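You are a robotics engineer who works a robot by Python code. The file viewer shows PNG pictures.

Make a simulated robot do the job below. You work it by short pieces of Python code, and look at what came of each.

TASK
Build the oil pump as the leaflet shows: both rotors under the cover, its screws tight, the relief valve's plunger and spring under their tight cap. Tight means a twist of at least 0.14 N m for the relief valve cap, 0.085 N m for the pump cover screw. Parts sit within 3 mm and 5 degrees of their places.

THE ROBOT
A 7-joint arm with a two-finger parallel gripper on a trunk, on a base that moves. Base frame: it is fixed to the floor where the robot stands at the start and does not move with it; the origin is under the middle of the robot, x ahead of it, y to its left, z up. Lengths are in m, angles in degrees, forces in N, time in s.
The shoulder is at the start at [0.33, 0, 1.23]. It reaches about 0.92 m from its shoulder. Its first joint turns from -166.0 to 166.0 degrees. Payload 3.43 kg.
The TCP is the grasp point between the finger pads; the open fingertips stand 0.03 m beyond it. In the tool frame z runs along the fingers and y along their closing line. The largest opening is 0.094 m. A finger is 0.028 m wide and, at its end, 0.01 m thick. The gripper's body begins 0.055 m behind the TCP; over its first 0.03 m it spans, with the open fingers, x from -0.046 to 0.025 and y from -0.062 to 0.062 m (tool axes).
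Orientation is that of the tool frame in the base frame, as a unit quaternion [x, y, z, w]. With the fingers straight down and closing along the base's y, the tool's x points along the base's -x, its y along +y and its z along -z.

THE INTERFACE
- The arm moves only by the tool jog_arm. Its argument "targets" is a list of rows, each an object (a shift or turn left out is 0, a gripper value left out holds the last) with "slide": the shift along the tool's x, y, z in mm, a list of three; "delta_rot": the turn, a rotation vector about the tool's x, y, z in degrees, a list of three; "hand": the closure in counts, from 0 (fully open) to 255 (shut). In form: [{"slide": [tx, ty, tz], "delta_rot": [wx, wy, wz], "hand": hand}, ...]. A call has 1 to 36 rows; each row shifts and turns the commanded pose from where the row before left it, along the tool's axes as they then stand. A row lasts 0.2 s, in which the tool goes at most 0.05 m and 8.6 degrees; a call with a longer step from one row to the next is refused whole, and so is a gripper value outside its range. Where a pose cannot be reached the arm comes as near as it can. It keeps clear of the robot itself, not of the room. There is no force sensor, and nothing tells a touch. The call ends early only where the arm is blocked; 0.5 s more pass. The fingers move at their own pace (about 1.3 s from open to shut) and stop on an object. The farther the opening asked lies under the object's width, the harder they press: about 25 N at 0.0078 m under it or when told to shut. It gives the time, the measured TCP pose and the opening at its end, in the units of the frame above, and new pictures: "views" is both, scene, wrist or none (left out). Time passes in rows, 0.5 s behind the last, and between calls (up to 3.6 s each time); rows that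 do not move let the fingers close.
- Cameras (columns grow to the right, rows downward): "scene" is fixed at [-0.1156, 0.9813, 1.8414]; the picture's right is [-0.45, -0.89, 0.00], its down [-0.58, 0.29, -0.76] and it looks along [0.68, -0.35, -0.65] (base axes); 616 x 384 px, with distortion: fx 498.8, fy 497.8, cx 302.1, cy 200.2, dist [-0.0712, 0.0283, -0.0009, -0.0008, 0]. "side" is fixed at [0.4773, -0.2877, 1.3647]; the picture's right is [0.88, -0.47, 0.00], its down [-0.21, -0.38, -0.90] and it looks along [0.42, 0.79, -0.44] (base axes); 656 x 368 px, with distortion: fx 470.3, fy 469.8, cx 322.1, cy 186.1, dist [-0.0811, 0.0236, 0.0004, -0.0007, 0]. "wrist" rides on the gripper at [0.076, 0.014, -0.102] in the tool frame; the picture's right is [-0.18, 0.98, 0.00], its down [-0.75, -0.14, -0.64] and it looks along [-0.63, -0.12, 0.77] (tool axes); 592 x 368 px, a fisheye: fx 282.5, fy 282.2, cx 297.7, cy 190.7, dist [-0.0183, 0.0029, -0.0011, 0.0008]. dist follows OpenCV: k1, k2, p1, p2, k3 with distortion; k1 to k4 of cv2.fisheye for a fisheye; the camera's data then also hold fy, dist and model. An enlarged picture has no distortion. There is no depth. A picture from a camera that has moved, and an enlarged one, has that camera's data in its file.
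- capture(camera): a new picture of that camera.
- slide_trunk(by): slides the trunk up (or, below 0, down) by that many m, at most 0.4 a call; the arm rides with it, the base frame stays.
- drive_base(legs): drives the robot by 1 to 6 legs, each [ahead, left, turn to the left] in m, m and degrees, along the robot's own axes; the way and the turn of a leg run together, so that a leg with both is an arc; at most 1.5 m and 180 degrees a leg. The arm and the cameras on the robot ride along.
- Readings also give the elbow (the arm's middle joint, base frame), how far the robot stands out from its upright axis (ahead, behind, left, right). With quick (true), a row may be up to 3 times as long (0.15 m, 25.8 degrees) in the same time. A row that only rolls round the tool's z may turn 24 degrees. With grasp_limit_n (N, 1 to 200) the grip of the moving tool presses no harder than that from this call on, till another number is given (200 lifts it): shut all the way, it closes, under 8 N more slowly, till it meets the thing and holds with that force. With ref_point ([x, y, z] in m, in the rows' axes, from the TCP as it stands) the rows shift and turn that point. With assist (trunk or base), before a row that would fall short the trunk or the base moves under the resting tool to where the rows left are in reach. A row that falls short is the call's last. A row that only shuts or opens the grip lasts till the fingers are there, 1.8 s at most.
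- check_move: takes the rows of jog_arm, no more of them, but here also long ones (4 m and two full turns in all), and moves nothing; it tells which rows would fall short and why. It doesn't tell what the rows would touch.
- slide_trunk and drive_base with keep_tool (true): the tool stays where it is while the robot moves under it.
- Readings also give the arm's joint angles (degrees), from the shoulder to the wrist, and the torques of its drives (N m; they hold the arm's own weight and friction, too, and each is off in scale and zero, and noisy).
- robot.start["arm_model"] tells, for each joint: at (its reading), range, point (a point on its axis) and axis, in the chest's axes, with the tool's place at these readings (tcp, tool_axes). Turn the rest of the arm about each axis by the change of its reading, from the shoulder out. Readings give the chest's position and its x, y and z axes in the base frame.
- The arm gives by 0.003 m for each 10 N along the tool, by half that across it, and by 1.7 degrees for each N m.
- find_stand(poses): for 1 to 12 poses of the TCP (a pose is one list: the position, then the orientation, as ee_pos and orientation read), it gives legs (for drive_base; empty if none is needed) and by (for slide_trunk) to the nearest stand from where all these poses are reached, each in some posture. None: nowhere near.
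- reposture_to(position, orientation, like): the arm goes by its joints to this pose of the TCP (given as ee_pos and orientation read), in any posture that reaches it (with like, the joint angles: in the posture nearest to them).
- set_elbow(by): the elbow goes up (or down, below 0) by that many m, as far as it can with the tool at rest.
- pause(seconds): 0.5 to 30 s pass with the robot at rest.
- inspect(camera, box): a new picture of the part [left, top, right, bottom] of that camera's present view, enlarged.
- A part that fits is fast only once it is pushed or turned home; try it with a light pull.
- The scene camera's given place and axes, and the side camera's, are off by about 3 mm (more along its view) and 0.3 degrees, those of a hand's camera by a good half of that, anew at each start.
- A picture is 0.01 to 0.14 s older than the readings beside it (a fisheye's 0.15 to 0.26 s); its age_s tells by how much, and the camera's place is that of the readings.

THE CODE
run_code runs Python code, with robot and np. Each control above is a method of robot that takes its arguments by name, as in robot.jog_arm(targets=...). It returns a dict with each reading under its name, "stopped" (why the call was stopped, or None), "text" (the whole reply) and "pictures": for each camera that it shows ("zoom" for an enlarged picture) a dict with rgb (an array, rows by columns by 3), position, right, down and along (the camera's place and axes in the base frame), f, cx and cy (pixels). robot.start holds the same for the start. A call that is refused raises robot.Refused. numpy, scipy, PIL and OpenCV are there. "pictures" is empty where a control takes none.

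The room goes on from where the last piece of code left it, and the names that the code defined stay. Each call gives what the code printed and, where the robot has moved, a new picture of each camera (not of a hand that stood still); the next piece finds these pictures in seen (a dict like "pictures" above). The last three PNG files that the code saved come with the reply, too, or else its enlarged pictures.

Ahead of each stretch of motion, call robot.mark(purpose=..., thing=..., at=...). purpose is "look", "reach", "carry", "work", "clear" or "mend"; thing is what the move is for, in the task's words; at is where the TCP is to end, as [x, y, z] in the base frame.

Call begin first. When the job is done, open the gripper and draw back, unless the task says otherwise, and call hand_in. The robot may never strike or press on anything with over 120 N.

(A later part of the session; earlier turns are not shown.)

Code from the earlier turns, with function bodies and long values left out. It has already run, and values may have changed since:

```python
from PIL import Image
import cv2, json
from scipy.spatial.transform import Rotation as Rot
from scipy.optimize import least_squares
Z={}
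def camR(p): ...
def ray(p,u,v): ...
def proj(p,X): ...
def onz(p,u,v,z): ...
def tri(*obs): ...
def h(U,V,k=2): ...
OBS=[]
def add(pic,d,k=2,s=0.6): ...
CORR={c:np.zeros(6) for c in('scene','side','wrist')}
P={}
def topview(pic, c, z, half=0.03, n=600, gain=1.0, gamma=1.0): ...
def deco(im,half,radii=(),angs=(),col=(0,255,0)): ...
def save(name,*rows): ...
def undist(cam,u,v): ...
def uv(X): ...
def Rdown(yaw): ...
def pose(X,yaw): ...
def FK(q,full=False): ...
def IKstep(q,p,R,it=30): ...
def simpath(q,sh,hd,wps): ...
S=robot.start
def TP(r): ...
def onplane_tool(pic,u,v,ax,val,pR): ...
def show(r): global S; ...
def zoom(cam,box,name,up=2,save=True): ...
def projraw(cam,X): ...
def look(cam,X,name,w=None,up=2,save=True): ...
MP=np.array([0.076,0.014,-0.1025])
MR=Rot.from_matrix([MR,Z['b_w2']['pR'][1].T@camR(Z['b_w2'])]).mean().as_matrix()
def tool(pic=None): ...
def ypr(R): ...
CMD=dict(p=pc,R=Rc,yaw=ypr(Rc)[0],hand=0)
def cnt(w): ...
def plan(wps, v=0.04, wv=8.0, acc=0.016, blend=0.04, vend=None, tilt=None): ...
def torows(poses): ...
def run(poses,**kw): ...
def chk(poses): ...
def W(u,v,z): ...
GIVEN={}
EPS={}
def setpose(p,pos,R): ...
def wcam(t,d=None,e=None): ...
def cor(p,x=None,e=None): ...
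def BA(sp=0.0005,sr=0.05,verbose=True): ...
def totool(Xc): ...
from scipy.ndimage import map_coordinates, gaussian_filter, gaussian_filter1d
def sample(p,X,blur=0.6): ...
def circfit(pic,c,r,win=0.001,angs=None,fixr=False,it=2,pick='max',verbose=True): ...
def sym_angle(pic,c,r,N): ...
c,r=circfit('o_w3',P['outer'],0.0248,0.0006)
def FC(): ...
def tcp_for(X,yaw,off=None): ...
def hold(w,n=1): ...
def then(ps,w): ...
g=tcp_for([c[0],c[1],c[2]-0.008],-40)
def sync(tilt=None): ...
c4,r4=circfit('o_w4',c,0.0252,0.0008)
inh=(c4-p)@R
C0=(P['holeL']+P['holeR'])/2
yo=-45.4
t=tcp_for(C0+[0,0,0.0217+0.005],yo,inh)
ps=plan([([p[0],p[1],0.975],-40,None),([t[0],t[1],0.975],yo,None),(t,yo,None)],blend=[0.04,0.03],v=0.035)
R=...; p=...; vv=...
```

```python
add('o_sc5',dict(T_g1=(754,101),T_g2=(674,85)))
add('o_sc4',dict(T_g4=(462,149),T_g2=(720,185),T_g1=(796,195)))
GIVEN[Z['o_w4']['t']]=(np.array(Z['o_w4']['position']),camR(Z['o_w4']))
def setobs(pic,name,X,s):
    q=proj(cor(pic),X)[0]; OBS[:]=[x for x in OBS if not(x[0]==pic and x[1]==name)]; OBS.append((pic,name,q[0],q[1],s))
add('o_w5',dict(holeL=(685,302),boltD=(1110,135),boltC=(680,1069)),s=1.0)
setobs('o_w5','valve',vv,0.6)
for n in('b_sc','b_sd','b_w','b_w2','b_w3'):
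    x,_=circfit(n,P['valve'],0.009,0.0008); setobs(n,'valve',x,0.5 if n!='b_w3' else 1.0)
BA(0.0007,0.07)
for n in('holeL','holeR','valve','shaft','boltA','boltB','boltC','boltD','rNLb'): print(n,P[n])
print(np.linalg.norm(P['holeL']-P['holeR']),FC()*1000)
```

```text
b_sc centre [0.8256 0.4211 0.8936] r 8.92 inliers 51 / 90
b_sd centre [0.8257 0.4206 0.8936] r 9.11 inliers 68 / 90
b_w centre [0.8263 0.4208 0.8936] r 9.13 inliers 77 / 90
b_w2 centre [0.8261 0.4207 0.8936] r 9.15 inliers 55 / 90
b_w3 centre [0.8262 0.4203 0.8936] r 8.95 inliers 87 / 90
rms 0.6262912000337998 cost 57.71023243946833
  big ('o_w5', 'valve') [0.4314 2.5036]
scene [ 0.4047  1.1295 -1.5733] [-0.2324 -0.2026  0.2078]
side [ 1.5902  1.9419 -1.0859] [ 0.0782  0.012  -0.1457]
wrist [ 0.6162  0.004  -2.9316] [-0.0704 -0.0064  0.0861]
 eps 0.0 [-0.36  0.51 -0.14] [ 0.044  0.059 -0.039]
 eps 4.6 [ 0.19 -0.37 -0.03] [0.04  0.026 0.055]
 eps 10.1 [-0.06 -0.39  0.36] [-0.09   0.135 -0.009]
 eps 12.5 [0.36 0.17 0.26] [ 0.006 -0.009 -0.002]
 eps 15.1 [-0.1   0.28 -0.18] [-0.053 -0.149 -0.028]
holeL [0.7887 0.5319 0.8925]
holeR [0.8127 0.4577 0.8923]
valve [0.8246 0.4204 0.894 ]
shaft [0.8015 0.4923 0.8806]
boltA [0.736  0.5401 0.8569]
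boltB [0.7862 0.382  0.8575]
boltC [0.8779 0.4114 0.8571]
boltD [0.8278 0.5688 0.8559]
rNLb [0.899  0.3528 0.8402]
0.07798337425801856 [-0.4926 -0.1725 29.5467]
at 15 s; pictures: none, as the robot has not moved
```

```python
def ttool(t=None):
    # best estimate of the tool pose at a calibrated instant
    p,R=tool() if t is None else tool(dict(position=GIVEN[t][0],right=GIVEN[t][1][:,0],down=GIVEN[t][1][:,1],along=GIVEN[t][1][:,2]))
    return p,R
def overlay(pic,curves,name=None,k=2,gain=1.0,crop=None):
    p=cor(pic); im=cv2.resize(np.clip(p['rgb']*float(gain),0,255).astype(np.uint8),None,fx=k,fy=k,interpolation=cv2.INTER_CUBIC)
    cols=[(0,255,0),(255,0,0),(0,255,255),(255,255,0),(255,0,255),(255,255,255)]
    for i,C in enumerate(curves):
        q=(proj(p,C)+0.5)*k-0.5
        cv2.polylines(im,[np.round(q*16).astype(np.int32)],False,cols[i%6],1,cv2.LINE_AA,4)
    if crop is not None:
        X,hw=crop; u,v=((proj(p,X)[0]+0.5)*k).astype(int); im=np.pad(im,((hw,hw),(hw,hw),(0,0)))[v:v+2*hw,u:u+2*hw]
    if name: Image.fromarray(im).save(name+'.png')
    return im
def circ(c,r,a0=0,a1=360):
    a=np.radians(np.linspace(a0,a1,73)); return np.array(c)+r*np.c_[np.cos(a),np.sin(a),0*a]
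C0=(P['holeL']+P['holeR'])/2
print(P['outer'],C0)
c4,r4=circfit('o_w4',P['outer'],0.0252,0.0008)
q4=cor('o_w4'); q5=cor('o_w5'); ro=q5['position']+camR(q5)@(camR(q4).T@(c4-q4['position']))
ro,_=circfit('o_w5',ro,0.0252,0.0006)
circfit('o_sc5',ro,0.0252,0.001,angs=np.arange(-30,170,3),fixr=True)
print('offset mm',(ro-C0)*1000)
cv=[circ(C0,0.032),circ(C0,0.0278),circ(ro,0.0252),circ(ro-[0,0,0.021],0.0257)]
overlay('o_w5',cv,'t1',k=3,gain=1.5,crop=(C0,600))
save('t2',[overlay('o_sc5',cv,k=4,gain=1.5,crop=(C0+[0,0,0.01],400)),overlay('o_sd5',cv,k=4,gain=1.5,crop=(C0+[0,0,0.01],400))])
```

```text
[0.8014 0.2659 0.8614] [0.8007 0.4948 0.8924]
o_w4 centre [0.8023 0.2659 0.8615] r 25.46 inliers 53 / 90
o_w5 centre [0.801  0.496  0.9223] r 25.3 inliers 58 / 90
o_sc5 centre [0.8003 0.4965 0.9223] r 25.2 inliers 38 / 67
offset mm [ 0.3128  1.2491 29.846 ]
at 15 s; pictures: t1.png, t2.png
```

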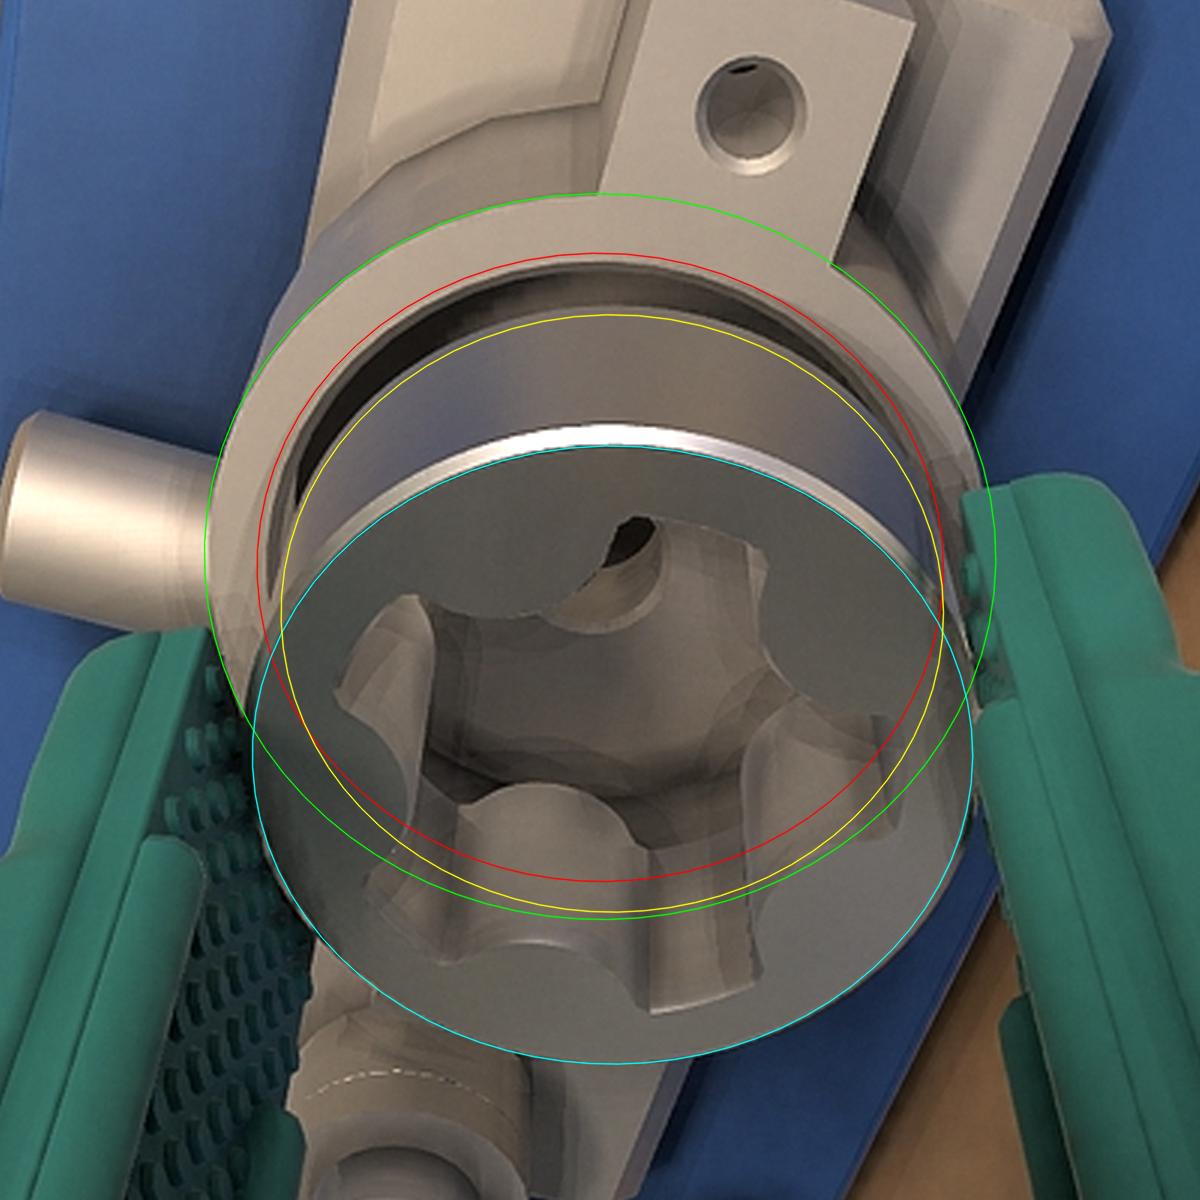

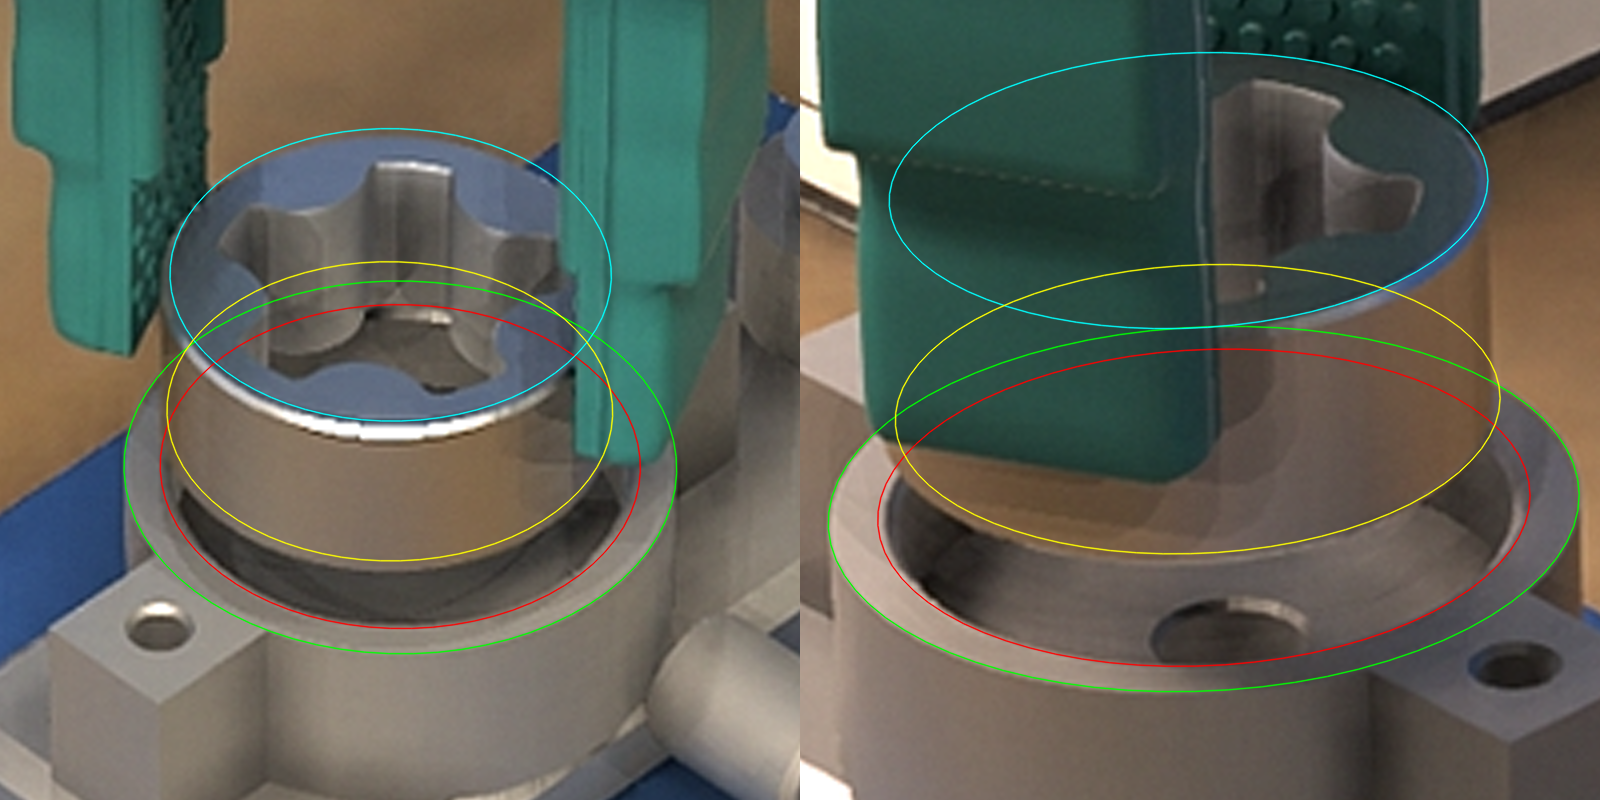

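```python
sync((0.1,0,0))
p=CMD['p']+[-0.0001,-0.0013,0]
ps=[(p-[0,0,d],yo,None) for d in (0.002,0.005,0.009,0.013,0.016,0.018)]
r=run(ps)
a=look('wrist',C0+[0,0,0.01],'o_w7',w=200)
b=look('side',C0,'o_sd7')
```

```text
t 16.6 stop None pos [0.8003 0.4945 0.9259] yaw/tilt [-45.54  -0.06   0.15] w 0.0509 
  q [62.6, 71.3, -111.5, 125.5, -117.7, 84.4, -49.3] 
  tau [-0.09, 18.97, 6.71, 3.81, 1.67, -0.26, -0.03] elbow [-0.098 -0.31   1.18 ] chest [0.5354, 0.3894, 1.3105]
  rows 6 cam-tool [0.8005 0.4938 0.9255] [-45.52   0.06   0.03] minus cmd (mm) [ 0.24 -1.55 -1.08]
at 17 s; pictures: scene, wrist, side, o_w7.png, o_sd7.png
```

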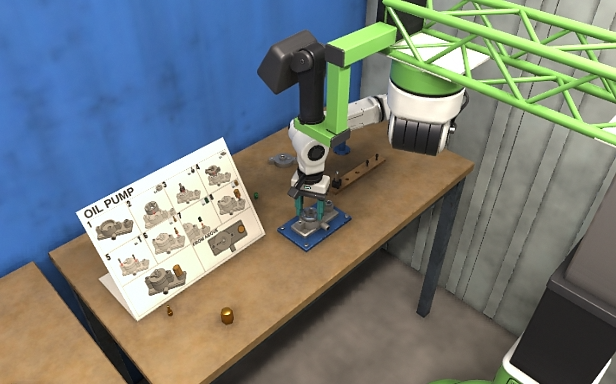

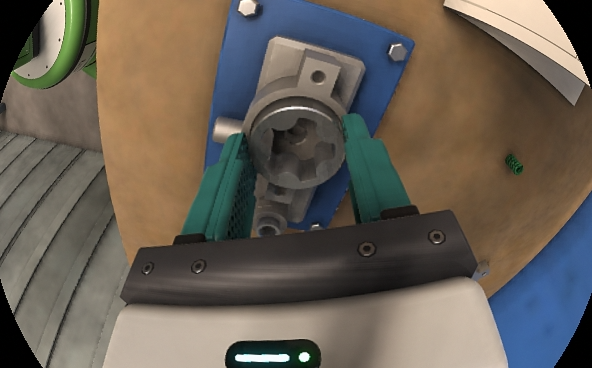

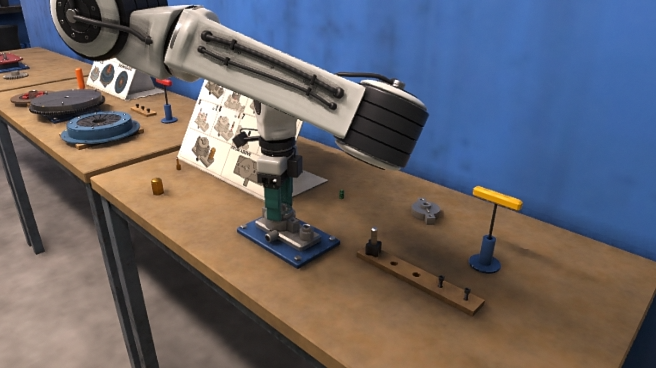

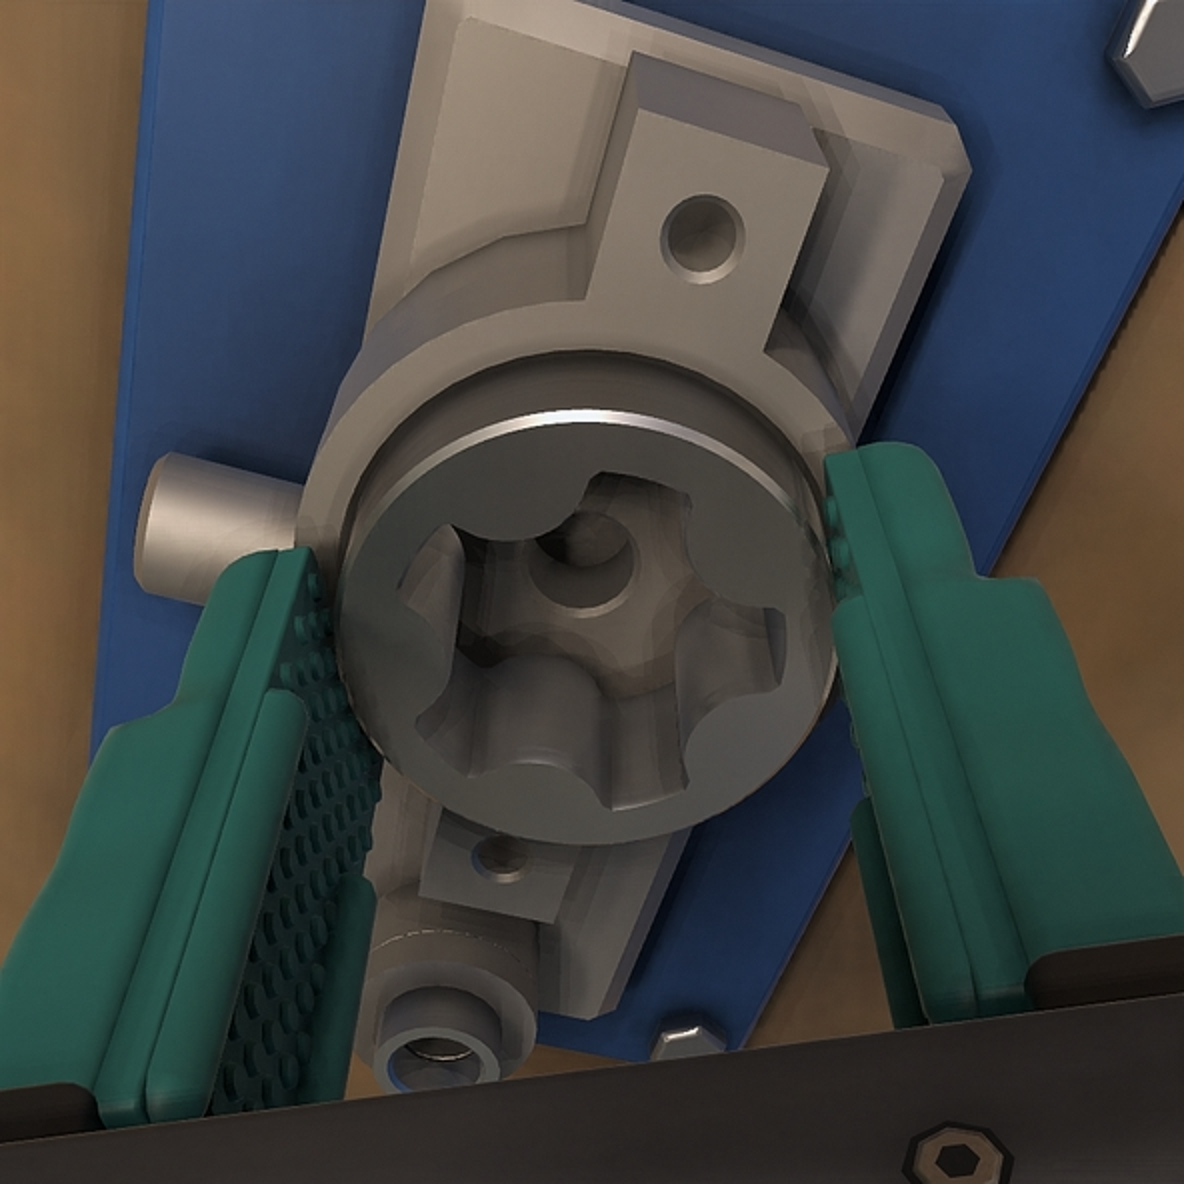

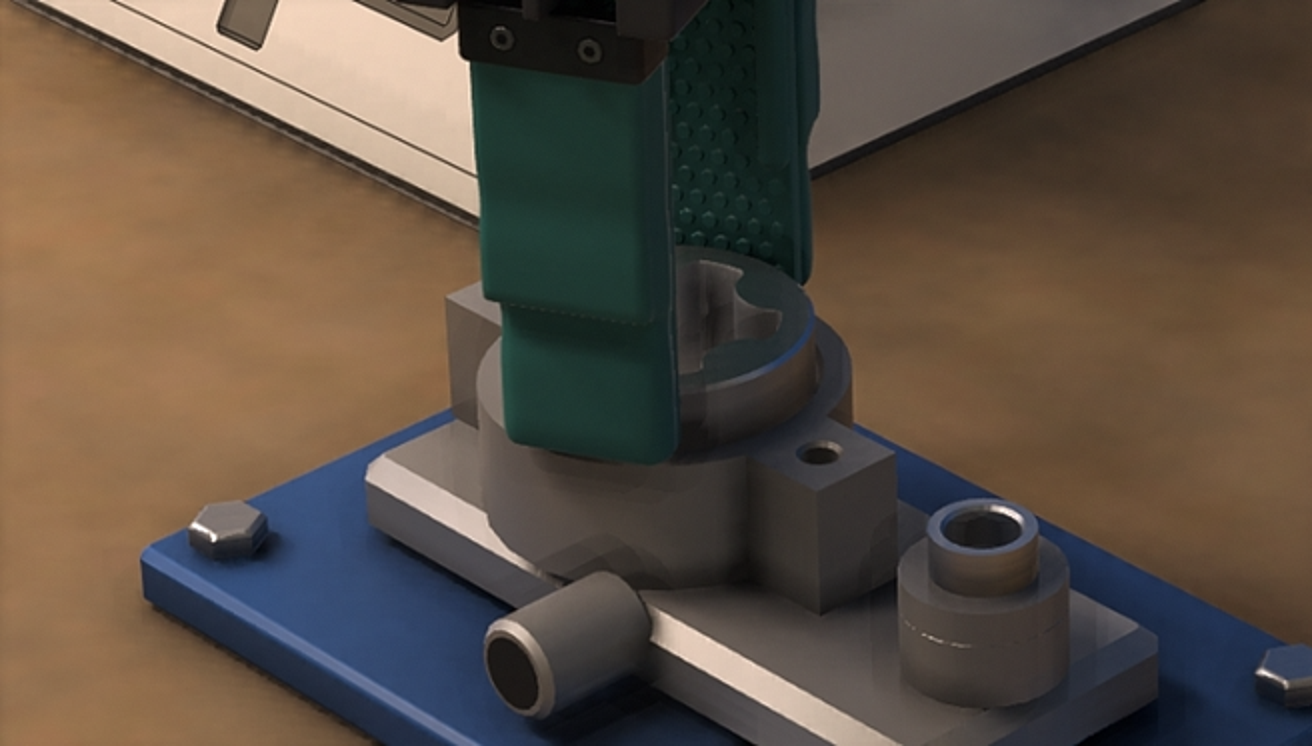

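```python
def reg(n): GIVEN[Z[n]['t']]=(np.array(Z[n]['position']),camR(Z[n]))
reg('o_w7')
add('o_w7',dict(holeL=(703,239),holeR=(501,857),LLn=(637,109),LLf=(827,168),LRn=(420,893),LRf=(556,922),BLn=(633,52)),s=0.6)
add('o_w5',dict(LLn=(631,187),LLf=(795,239),BLn=(627,141)),s=0.6)
add('b_w3',dict(LRn=(1053,56),LRf=(1137,197),BRn=(752,245)),s=1.0)
add('b_sd',dict(LLn=(338,93),LLf=(416,58),LRn=(710,285),LRf=(788,249),BRn=(711,408)))
add('b_sc',dict(LLn=(433,432),LLf=(381,394),LRn=(724,233),LRf=(672,198),BLn=(437,505)))
add('b_w',dict(LRn=(545,772),LRf=(571,842),BRn=(525,712)))
add('b_w2',dict(LLn=(846,613),LLf=(873,677),LRn=(521,682),LRf=(556,745)))
b=look('scene',C0,'o_sc7')
BA(0.0007,0.07)
C0=(P['holeL']+P['holeR'])/2; d=P['holeL']-P['holeR']; TH=np.degrees(np.arctan2(d[1],d[0]))-90
U=np.array([np.cos(np.radians(TH)),np.sin(np.radians(TH)),0]);V=np.array([-U[1],U[0],0])
print(C0,TH)
for n in('holeL','holeR','valve','shaft','LLn','LLf','LRn','LRf','BLn','BRn','boltA','boltB','boltC','boltD'): print(n,np.round((uv(P[n])-[0,0,C0[2]])*1000,2))
```

```text
rms 0.7156724112265946 cost 89.27271792792521
  big ('b_w2', 'LLn') [-2.394 -1.418]
  big ('o_sc5', 'T_g2') [-0.165  -2.0305]
  big ('o_w5', 'valve') [0.3867 2.4244]
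scene [ 0.6505  1.1003 -1.864 ] [-0.2387 -0.1989  0.196 ]
side [ 1.4314  2.2289 -1.1305] [ 0.0807  0.0131 -0.1602]
wrist [ 0.4303 -0.036  -3.2516] [-0.0604 -0.0221  0.0882]
 eps 0.0 [-0.25  0.37 -0.3 ] [ 0.041  0.065 -0.013]
 eps 4.6 [ 0.17 -0.3  -0.19] [0.042 0.032 0.071]
 eps 10.1 [-0.13 -0.66  0.34] [-0.083  0.157 -0.018]
 eps 12.5 [ 0.22 -0.    0.26] [ 0.004 -0.008 -0.004]
 eps 15.1 [-0.02 -0.05 -0.34] [-0.044 -0.15  -0.044]
 eps 16.6 [0.08 0.88 0.52] [-0.023 -0.022 -0.02 ]
[0.8004 0.4944 0.8923] 17.728600249933777
holeL [ 0.   38.94  0.1 ]
holeR [  0.   -38.94  -0.1 ]
valve [  0.1  -77.95   1.66]
shaft [ -0.05  -2.57 -11.82]
LLn [-8.84 47.65 -0.27]
LLf [ 8.76 47.72 -0.01]
LRn [ -8.49 -47.9   -0.43]
LRf [  9.25 -48.12  -0.29]
BLn [ -8.76  47.51 -23.57]
BRn [ -8.4  -47.82 -24.27]
boltA [-47.85  62.92 -35.54]
boltB [ -48.17 -102.97  -34.85]
boltC [  48.11 -102.84  -35.21]
boltD [ 48.42  62.37 -36.53]
at 17 s; pictures: o_sc7.png
```

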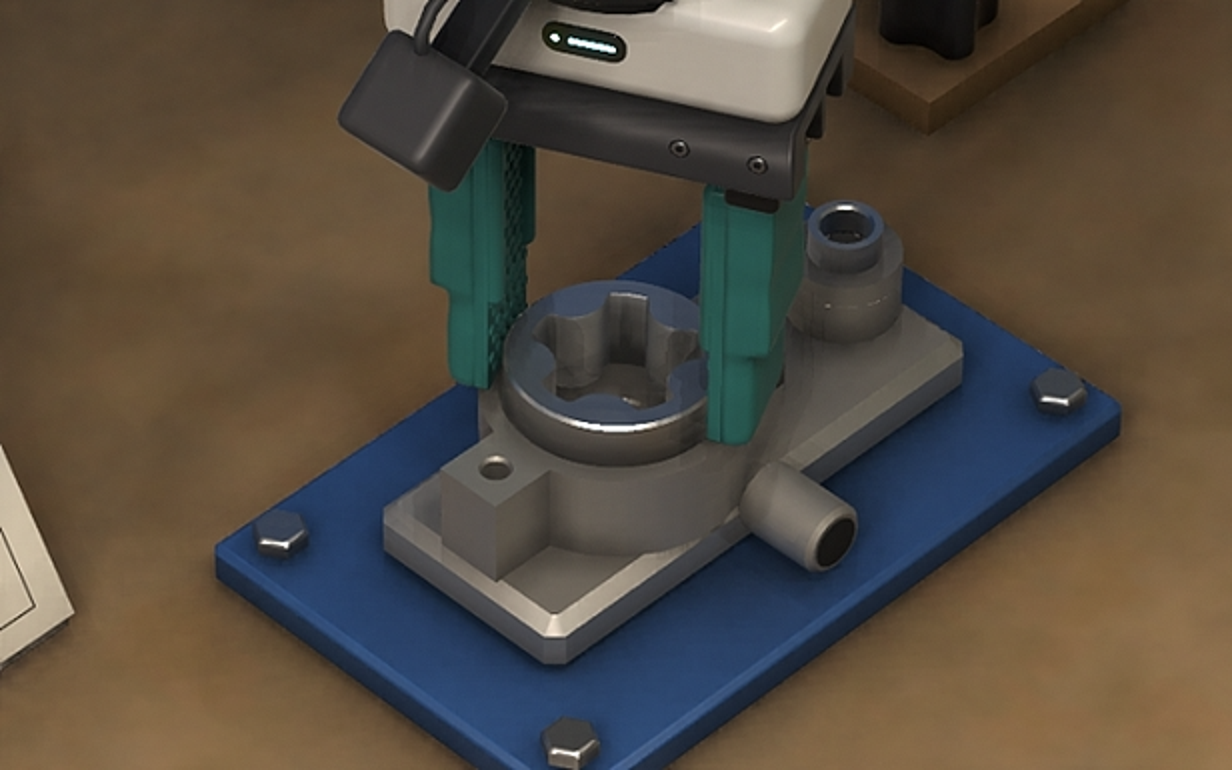

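```python
def B(u,v,z=0): return C0+(u*U+v*V)/1000+np.array([0,0,z/1000])
def seg(A,Bb,n=12):
    t=np.linspace(0.08,0.92,n)[:,None]; d=(Bb-A)/np.linalg.norm(Bb-A); return A+(Bb-A)*t,np.tile(d,(n,1))
def arc(c,r,a0=0,a1=360,n=36):
    a=np.radians(np.linspace(a0,a1,n,endpoint=False)+TH); return c+r*np.c_[np.cos(a),np.sin(a),0*a],np.c_[-np.sin(a),np.cos(a),0*a]
def edges(p,X,T,win,thr=0.035):
    q=proj(p,X); t=proj(p,X+T*1e-4)-q; t/=np.linalg.norm(t,axis=1)[:,None]; n=np.c_[-t[:,1],t[:,0]]
    if '_lg' not in p: p['_lg']=np.stack([gaussian_filter(np.log(p['rgb'][...,c]+15.),0.7) for c in range(3)],-1)
    s=np.arange(-win,win+0.01,0.25); I=0
    for o in(-1,0,1):
        Q=q[:,None,:]+n[:,None,:]*s[None,:,None]+t[:,None,:]*o
        I=I+np.stack([map_coordinates(p['_lg'][...,c],[Q[...,1],Q[...,0]],order=1,mode='nearest') for c in range(3)],-1)/3
    g=np.linalg.norm(gaussian_filter1d(I,2,axis=1,order=1),axis=2)*4
    j=(g*np.exp(-0.5*(s/win)**2)).argmax(1); i=np.arange(len(q)); H,W_=p['rgb'].shape[:2]
    teal=((I[...,1]-I[...,0])>0.3)&((I[...,1]-I[...,2])>-0.02)
    ok=(j>1)&(j<len(s)-2)&(g[i,j]>thr)&(q[:,0]>2)&(q[:,0]<W_-3)&(q[:,1]>2)&(q[:,1]<H-3)&~teal.any(1)
    j=np.clip(j,1,len(s)-2); a,b,c=g[i,j-1],g[i,j],g[i,j+1]; off=np.clip(0.5*(a-c)/np.minimum(a-2*b+c,-1e-9),-1,1)*0.25
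    return q+n*(s[j]+off)[:,None],n,ok
def cat(L): return np.vstack([l[0] for l in L]),np.vstack([l[1] for l in L])
def lugs(z=0,lw=8.8,le=47.8):
    L=[]
    for s in(1,-1):
        L+=[seg(B(-lw,s*31,z),B(-lw,s*le,z)),seg(B(lw,s*31,z),B(lw,s*le,z)),seg(B(-lw,s*le,z),B(lw,s*le,z))]
    return L+[arc(B(0,0,z),0.032,-70,72,30),arc(B(0,0,z),0.032,110,252,30)]
VZ=2.0
def valve_m(): return [arc(B(0,-78,VZ),0.009)]
def pnp(pics,model,wins=(8,4,2.5,2),sp=0.002,sr=0.15,show_=False):
    pics=[pics] if isinstance(pics,str) else pics
    t=Z[pics[0]]['t']; reg(pics[0]); X,T=cat(model); e=EPS.get(t,np.zeros(6)).copy(); se=np.array([sp]*3+[np.radians(sr)]*3)
    for win in wins:
        D=[(n,)+edges(cor(n,None,e),X,T,win) for n in pics]
        def f(x): return np.concatenate([((proj(cor(n,None,x),X[ok])-q[ok])*nn[ok]).sum(1)/0.5 for n,q,nn,ok in D]+[x/se])
        s=least_squares(f,e,loss='cauchy',f_scale=max(1,win/3),x_scale=1e-3); e=s.x
    EPS[t]=e; r=s.fun[:-6]*0.5
    print('pnp',pics,'n',len(r),'inl',int((np.abs(r)<0.7).sum()),'med',round(np.median(np.abs(r)),2),'eps',np.round(e[:3]*1000,2),np.round(np.degrees(e[3:]),3))
    return e
def fitshift(pics,model,wins=(5,3,2),dof=3,prior=0.003):
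    # 3D shift of a set of edges, seen in several pictures
    X,T=cat(model); d=np.zeros(3)
    for win in wins:
        D=[(cor(n),)+edges(cor(n),X+d,T,win) for n in pics]
        def f(x):
            x=x*([1,1,1] if dof==3 else [1,1,0])
            return np.concatenate([((proj(c,X[ok]+x)-q[ok])*nn[ok]).sum(1)/0.5 for c,q,nn,ok in D]+[x/prior])
        s=least_squares(f,d,loss='cauchy',f_scale=max(1,win/3),x_scale=1e-3); d=s.x*([1,1,1] if dof==3 else [1,1,0])
    r=s.fun[:-3]*0.5; print('fit',pics,'n',len(r),'inl',int((np.abs(r)<0.7).sum()),'shift u,v,z mm',np.round([d@U*1000,d@V*1000,d[2]*1000],2))
    return d
for n in('b_sc','b_sd','b_w','b_w2'):
    fitshift([n],lugs(),dof=2); fitshift([n],valve_m(),dof=2)
fitshift(['b_sc','b_sd','b_w','b_w2'],lugs());fitshift(['b_sc','b_sd','b_w','b_w2'],valve_m())
pnp('o_w5',lugs()+valve_m()); pnp('o_w7',lugs()+valve_m())
fitshift(['o_w7','o_sc7','o_sd7'],[arc(B(0,0,10.5),0.0252,n=72)])
overlay('o_w7',[l[0] for l in lugs()+valve_m()],'t1',gain=1.4);
```

```text
fit ['b_sc'] n 132 inl 132 shift u,v,z mm [0.03 0.11 0.  ]
fit ['b_sc'] n 36 inl 33 shift u,v,z mm [-0.08  0.25  0.  ]
fit ['b_sd'] n 132 inl 123 shift u,v,z mm [-0.16 -0.09  0.  ]
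fit ['b_sd'] n 36 inl 34 shift u,v,z mm [-0.24 -0.22  0.  ]
fit ['b_w'] n 75 inl 66 shift u,v,z mm [ 0.19 -0.09  0.  ]
fit ['b_w'] n 36 inl 34 shift u,v,z mm [ 0.18 -0.03  0.  ]
fit ['b_w2'] n 132 inl 132 shift u,v,z mm [0.1  0.02 0.  ]
fit ['b_w2'] n 36 inl 35 shift u,v,z mm [ 0.07 -0.04  0.  ]
fit ['b_sc', 'b_sd', 'b_w', 'b_w2'] n 471 inl 427 shift u,v,z mm [ 0.08  0.01 -0.07]
fit ['b_sc', 'b_sd', 'b_w', 'b_w2'] n 144 inl 136 shift u,v,z mm [ 0.12 -0.03 -0.17]
pnp ['o_w5'] n 123 inl 96 med 0.26 eps [ 0.77  2.82 -1.87] [-1.085  0.009 -0.161]
pnp ['o_w7'] n 126 inl 99 med 0.23 eps [ 0.72  3.14 -2.34] [-1.073  0.024 -0.205]
fit ['o_w7', 'o_sc7', 'o_sd7'] n 144 inl 98 shift u,v,z mm [ 0.25 -0.23  0.34]
at 17 s; pictures: t1.png
```

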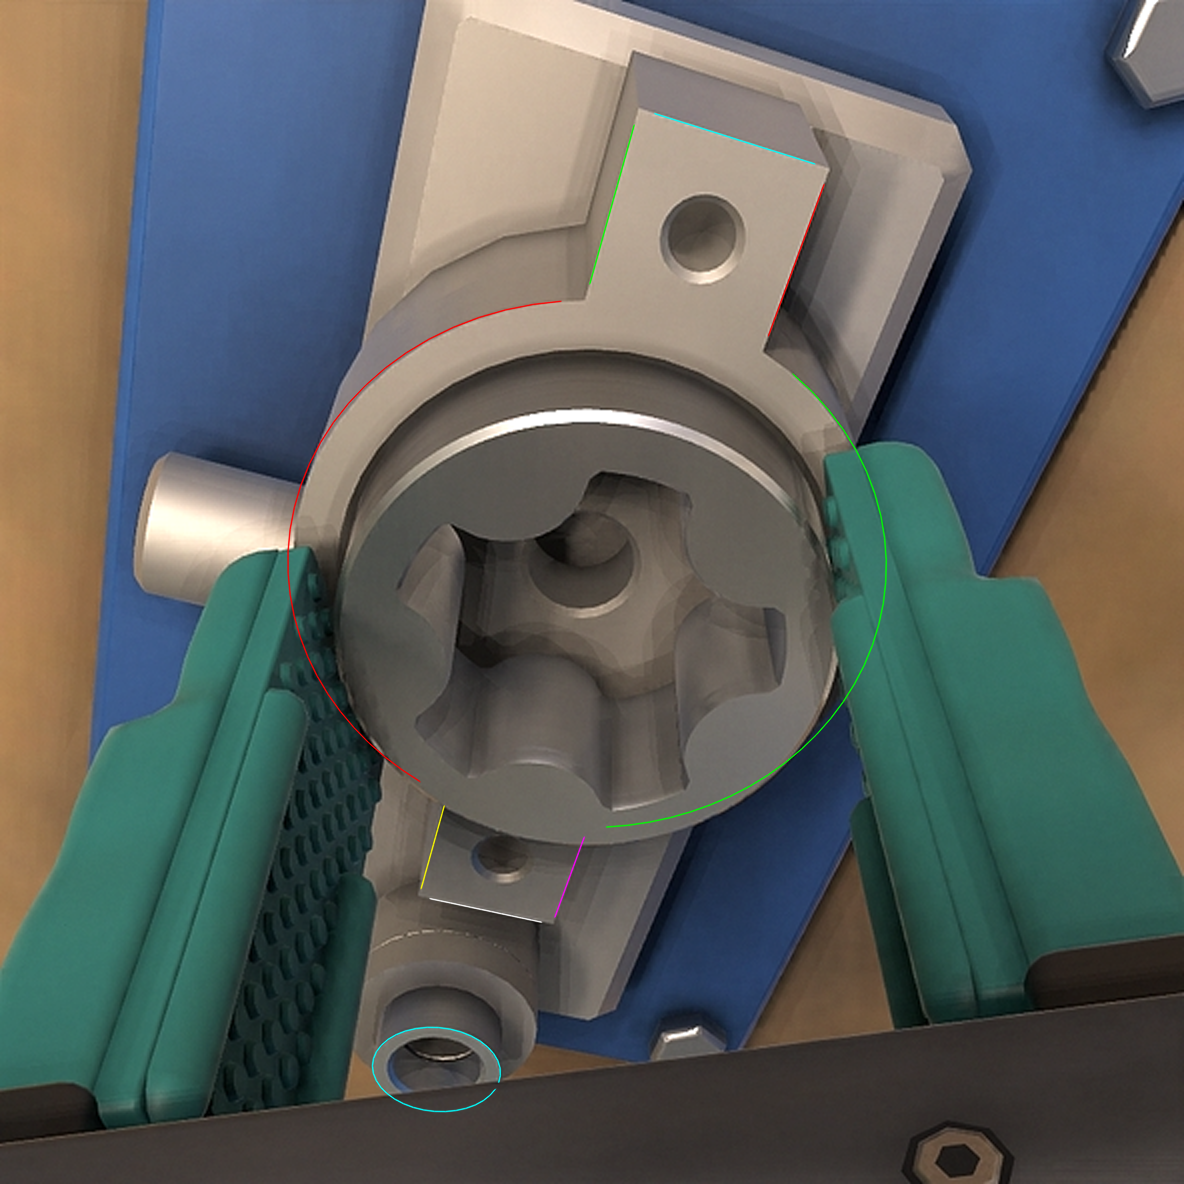

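```python
DIM=dict(lw=8.8,le=47.8,R=32.,hv=39.,vv=78.,vz=2.,vr=9.,bz=-24.,bu=48.,bv1=63.,bv2=103.,boz=-35.3,ecc=2.6,fz=-12.)
def bodypts(D):
    return dict(holeL=(0,D['hv'],0),holeR=(0,-D['hv'],0),valve=(0,-D['vv'],D['vz']),shaft=(0,-D['ecc'],D['fz']),LLn=(-D['lw'],D['le'],0),LLf=(D['lw'],D['le'],0),LRn=(-D['lw'],-D['le'],0),LRf=(D['lw'],-D['le'],0),
      BLn=(-D['lw'],D['le'],D['bz']),BRn=(-D['lw'],-D['le'],D['bz']),boltA=(-D['bu'],D['bv1'],D['boz']),boltB=(-D['bu'],-D['bv2'],D['boz']),boltC=(D['bu'],-D['bv2'],D['boz']),boltD=(D['bu'],D['bv1'],D['boz']))
def bodyedges(D):
    L=[];A=lambda *a:np.array(a,float)
    def ar(c,r,a0,a1,n):
        a=np.radians(np.linspace(a0,a1,n,endpoint=False)); return c+r*np.c_[np.cos(a),np.sin(a),0*a],np.c_[-np.sin(a),np.cos(a),0*a]
    lw,le=D['lw'],D['le']
    for s in(1,-1): L+=[seg(A(-lw,s*31,0),A(-lw,s*le,0),6),seg(A(lw,s*31,0),A(lw,s*le,0),6),seg(A(-lw,s*le,0),A(lw,s*le,0),6)]
    L+=[ar(A(0,0,0),D['R'],-70,72,14),ar(A(0,0,0),D['R'],110,252,14),ar(A(0,-D['vv'],D['vz']),D['vr'],0,360,18)]
    return cat(L)
EPICS=['b_sc','b_sd','b_w','b_w2','b_w3','o_w5','o_w7']
def BA(sp=0.0007,sr=0.07,verbose=True,rounds=2):
    global C0,TH,U,V
    from collections import Counter
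    bp=bodypts(DIM); cnt_=Counter(o[1] for o in OBS); names=[n for n in cnt_ if cnt_[n]>1 and n not in bp]
    ob=[o for o in OBS if o[1] in names or o[1] in bp]
    ts=sorted({Z[o[0]]['t'] for o in ob if Z[o[0]]['cam']=='wrist' or o[1].startswith('T_')}|{Z[n]['t'] for n in EPICS if Z[n]['cam']=='wrist'})
    cams=['scene','side','wrist']; dk=list(DIM)
    sig={'scene':[.002,.002,.004]+[np.radians(.2)]*3,'side':[.002,.002,.004]+[np.radians(.2)]*3,'wrist':[.0012,.0012,.002]+[np.radians(.12)]*3}
    se=np.array([sp]*3+[np.radians(sr)]*3); k0=18+6*len(ts); k1=k0+4; k2=k1+len(dk)
    bypic={}
    for o in ob: bypic.setdefault(o[0],[]).append(o)
    ob=[o for L in bypic.values() for o in L]
    for n in names:
        if n not in P: P[n]=tri(*[(cor(o[0]),o[2],o[3]) for o in ob if o[1]==n])[0]
    for rnd in range(rounds):
        Xb,Tb=bodyedges(DIM); Rb=np.c_[U,V,[0,0,1]]
        ED={n:edges(cor(n),C0+Xb@Rb.T/1000,Tb@Rb.T,3 if rnd==0 else 2) for n in EPICS}
        def f(x):
            r=[]; C={c:x[6*i:6*i+6] for i,c in enumerate(cams)}; E={t:x[18+6*i:24+6*i] for i,t in enumerate(ts)}; X=dict(zip(names,x[k2:].reshape(-1,3)))
            D=dict(zip(dk,x[k1:k2]*1000)); c,s=np.cos(x[k0+3]),np.sin(x[k0+3]); Rb=np.array([[c,-s,0],[s,c,0],[0,0,1]])
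            for n,b in bodypts(D).items(): X[n]=x[k0:k0+3]+Rb@b/1000
            Q={}
            for pic in set(bypic)|set(EPICS): Q[pic]=cor(pic,C[Z[pic]['cam']],E.get(Z[pic]['t'],np.zeros(6)))
            for pic,L in bypic.items():
                t=Z[pic]['t']; Y=np.array([X[o[1]] for o in L]); m=np.array([o[1].startswith('T_') for o in L])
                if m.any():
                    pos,R=wcam(t,C['wrist'],E[t]); Y[m]=Y[m]@R.T+pos
                r.append(((proj(Q[pic],Y)-np.array([o[2:4] for o in L]))/np.array([[o[4]] for o in L])).ravel())
            Xe=x[k0:k0+3]+bodyedges(D)[0]@Rb.T/1000
            for n,(q,nn,ok) in ED.items():
                e=((proj(Q[n],Xe[ok])-q[ok])*nn[ok]).sum(1)/0.5; r.append(np.sign(e)*np.sqrt(np.log1p(e*e)))
            for c in cams: r.append(C[c]/sig[c])
            for t in ts: r.append(E[t]/se)
            return np.concatenate(r)
        x0=np.r_[np.concatenate([CORR[c] for c in cams]),np.concatenate([EPS.get(t,np.zeros(6)) for t in ts]),C0,np.radians(TH),np.array([DIM[k] for k in dk])/1000,np.ravel([P[n] for n in names])]
        s=least_squares(f,x0,x_scale=1e-3,max_nfev=6,diff_step=None)
        for i,c in enumerate(cams): CORR[c]=s.x[6*i:6*i+6]
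        for i,t in enumerate(ts): EPS[t]=s.x[18+6*i:24+6*i]
        for n,X in zip(names,s.x[k2:].reshape(-1,3)): P[n]=X
        C0=s.x[k0:k0+3].copy();TH=np.degrees(s.x[k0+3]);U=np.array([np.cos(np.radians(TH)),np.sin(np.radians(TH)),0]);V=np.array([-U[1],U[0],0])
        DIM.update(zip(dk,s.x[k1:k2]*1000))
        for n,b in bodypts(DIM).items(): P[n]=B(*b)
    r=s.fun[:2*len(ob)].reshape(-1,2)
    if verbose:
        print('rms',np.sqrt((r**2).mean()),'cost',s.cost,'C0',C0,TH,{k:round(v,2) for k,v in DIM.items()})
        for o,rr in zip(ob,r):
            if np.abs(rr).max()>2.5: print('  big',o[:2],rr)
        for c in cams: print(c,CORR[c][:3]*1000,np.degrees(CORR[c][3:]))
        for t in ts: print(' eps',t,np.round(EPS[t][:3]*1000,2),np.round(np.degrees(EPS[t][3:]),3))
EPS[15.1]=np.zeros(6);EPS[16.6]=np.array([0,0.0009,0.0005,0,0,0])
add('o_sc7',dict(T_g1=(758,164),T_g2=(679,148)))
import time;t0=time.time();BA(0.0007,0.1,rounds=3);print(time.time()-t0,FC()*1000)
fitshift(['o_w7','o_sc7','o_sd7'],[arc(B(0,0,10.5),0.0252,n=72)])
fitshift(['o_w3','o_sd','r_sc','r_w'],[arc(P['outer'],0.0252,n=72)]);print(P['outer'],P['rNLb'])
```

```text
rms 0.9065499183156136 cost 185.69685012443418 C0 [0.8002 0.4936 0.8912] 17.694216533450657 {'lw': np.float64(8.99), 'le': np.float64(48.0), 'R': np.float64(31.99), 'hv': np.float64(39.03), 'vv': np.float64(77.96), 'vz': np.float64(2.0), 'vr': np.float64(8.94), 'bz': np.float64(-23.48), 'bu': np.float64(48.06), 'bv1': np.float64(62.96), 'bv2': np.float64(102.89), 'boz': np.float64(-35.09), 'ecc': np.float64(2.55), 'fz': np.float64(-11.81)}
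  big ('b_w2', 'LLf') [2.9319 0.6654]
  big ('o_sc5', 'T_g2') [-0.6241 -2.8648]
  big ('o_w5', 'BLn') [-1.6953 -2.7157]
  big ('o_w7', 'LRf') [-2.8355  1.193 ]
scene [ 0.7173  0.3297 -1.6889] [-0.2959 -0.1642  0.1779]
side [ 1.6033  2.3178 -1.1911] [ 0.0051  0.0167 -0.0994]
wrist [-0.3167 -0.0678 -2.7261] [-0.0287 -0.023   0.0936]
 eps 0.0 [-0.13  0.3  -0.29] [0.014 0.119 0.   ]
 eps 4.6 [ 0.3  -0.24 -0.31] [0.037 0.083 0.059]
 eps 10.1 [-0.   -0.92  0.18] [-0.121  0.261  0.018]
 eps 12.5 [ 0.16 -0.04  0.19] [-0.003 -0.005  0.001]
 eps 15.1 [-0.31  0.27  0.25] [-0.078 -0.273 -0.058]
 eps 16.6 [-0.02  0.91  0.21] [-0.009 -0.108 -0.08 ]
32.95334219932556 [-0.2545 -1.1825 29.8392]
fit ['o_w7', 'o_sc7', 'o_sd7'] n 146 inl 59 shift u,v,z mm [-0.07 -0.39  0.85]
fit ['o_w3', 'o_sd', 'r_sc', 'r_w'] n 285 inl 208 shift u,v,z mm [ 0.07 -0.17  0.27]
[0.8005 0.2646 0.8607] [0.8982 0.3516 0.8392]
at 17 s; pictures: none, as the robot has not moved
```

```python
def est():
    # tool pose now, corrected by the latest fit at this instant if there is one
    w=robot.capture(camera='wrist')['pictures']['wrist']; e=EPS.get(S['clock'],np.zeros(6))
    R=Rot.from_rotvec(e[3:]).as_matrix()@camR(w)@MR.T
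    return np.array(w['position'])+e[:3]-R@MP,R
print(est()[0],CMD['p'])
CMD['p']=est()[0]
p=CMD['p'].copy()
robot.mark(purpose='carry',thing='outer rotor',at=list(p-[0,0,0.0015]))
r=run([(p-[0,0,0.0015],yo,None),(p-[0,0,0.0015],yo,None),(p-[0,0,0.0015],yo,0.064)])
it=P['inTop']; yi=-60
t=tcp_for(it+[0,0,0.010],yi)
ps=plan([([p[0],p[1],0.975],yo,0.064),([t[0],t[1],0.975],yi,0.03),(t,yi,0.03)],blend=[0.03,0.025],v=0.035)
chk(ps)
robot.mark(purpose='reach',thing='inner rotor',at=list(t-[0,0,0.03]))
r=run(ps)
a=look('wrist',it-[0,0,0.02],'i_w1',w=130)
b=look('side',it,'i_sd1')
b=look('scene',(it+C0)/2,'i_sc1')
```

```text
[0.8006 0.4946 0.9258] [0.8003 0.4953 0.9266]
t 17.7 stop None pos [0.7997 0.4951 0.9225] yaw/tilt [-45.54  -0.06   0.15] w 0.0643 
  q [62.4, 71.2, -111.7, 125.4, -118.0, 84.4, -49.1] 
  tau [1.12, 18.83, 6.39, 3.77, 1.37, -0.28, -0.14] elbow [-0.094 -0.312  1.181] chest [0.5353, 0.3894, 1.3105]
  rows 3 cam-tool [0.7994 0.4947 0.923 ] [-45.68  -0.09   0.13] minus cmd (mm) [-1.25  0.08 -1.33]
10 every row is in reach
t 20.1 stop None pos [0.9243 0.3351 0.9443] yaw/tilt [-60.16   0.27   0.24] w 0.03 
  q [81.1, 78.3, -106.4, 107.4, -106.3, 78.1, -72.9] 
  tau [0.3, 23.47, 7.74, 2.68, 1.28, -0.25, -0.1] elbow [-0.197 -0.371  1.225] chest [0.5345, 0.3896, 1.3117]
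  rows 10 cam-tool [0.926  0.3343 0.9434] [-60.28   0.1    0.01] minus cmd (mm) [ 0.52 -0.51 -2.49]
at 20 s; pictures: scene, wrist, side, i_w1.png, i_sd1.png, i_sc1.png
```

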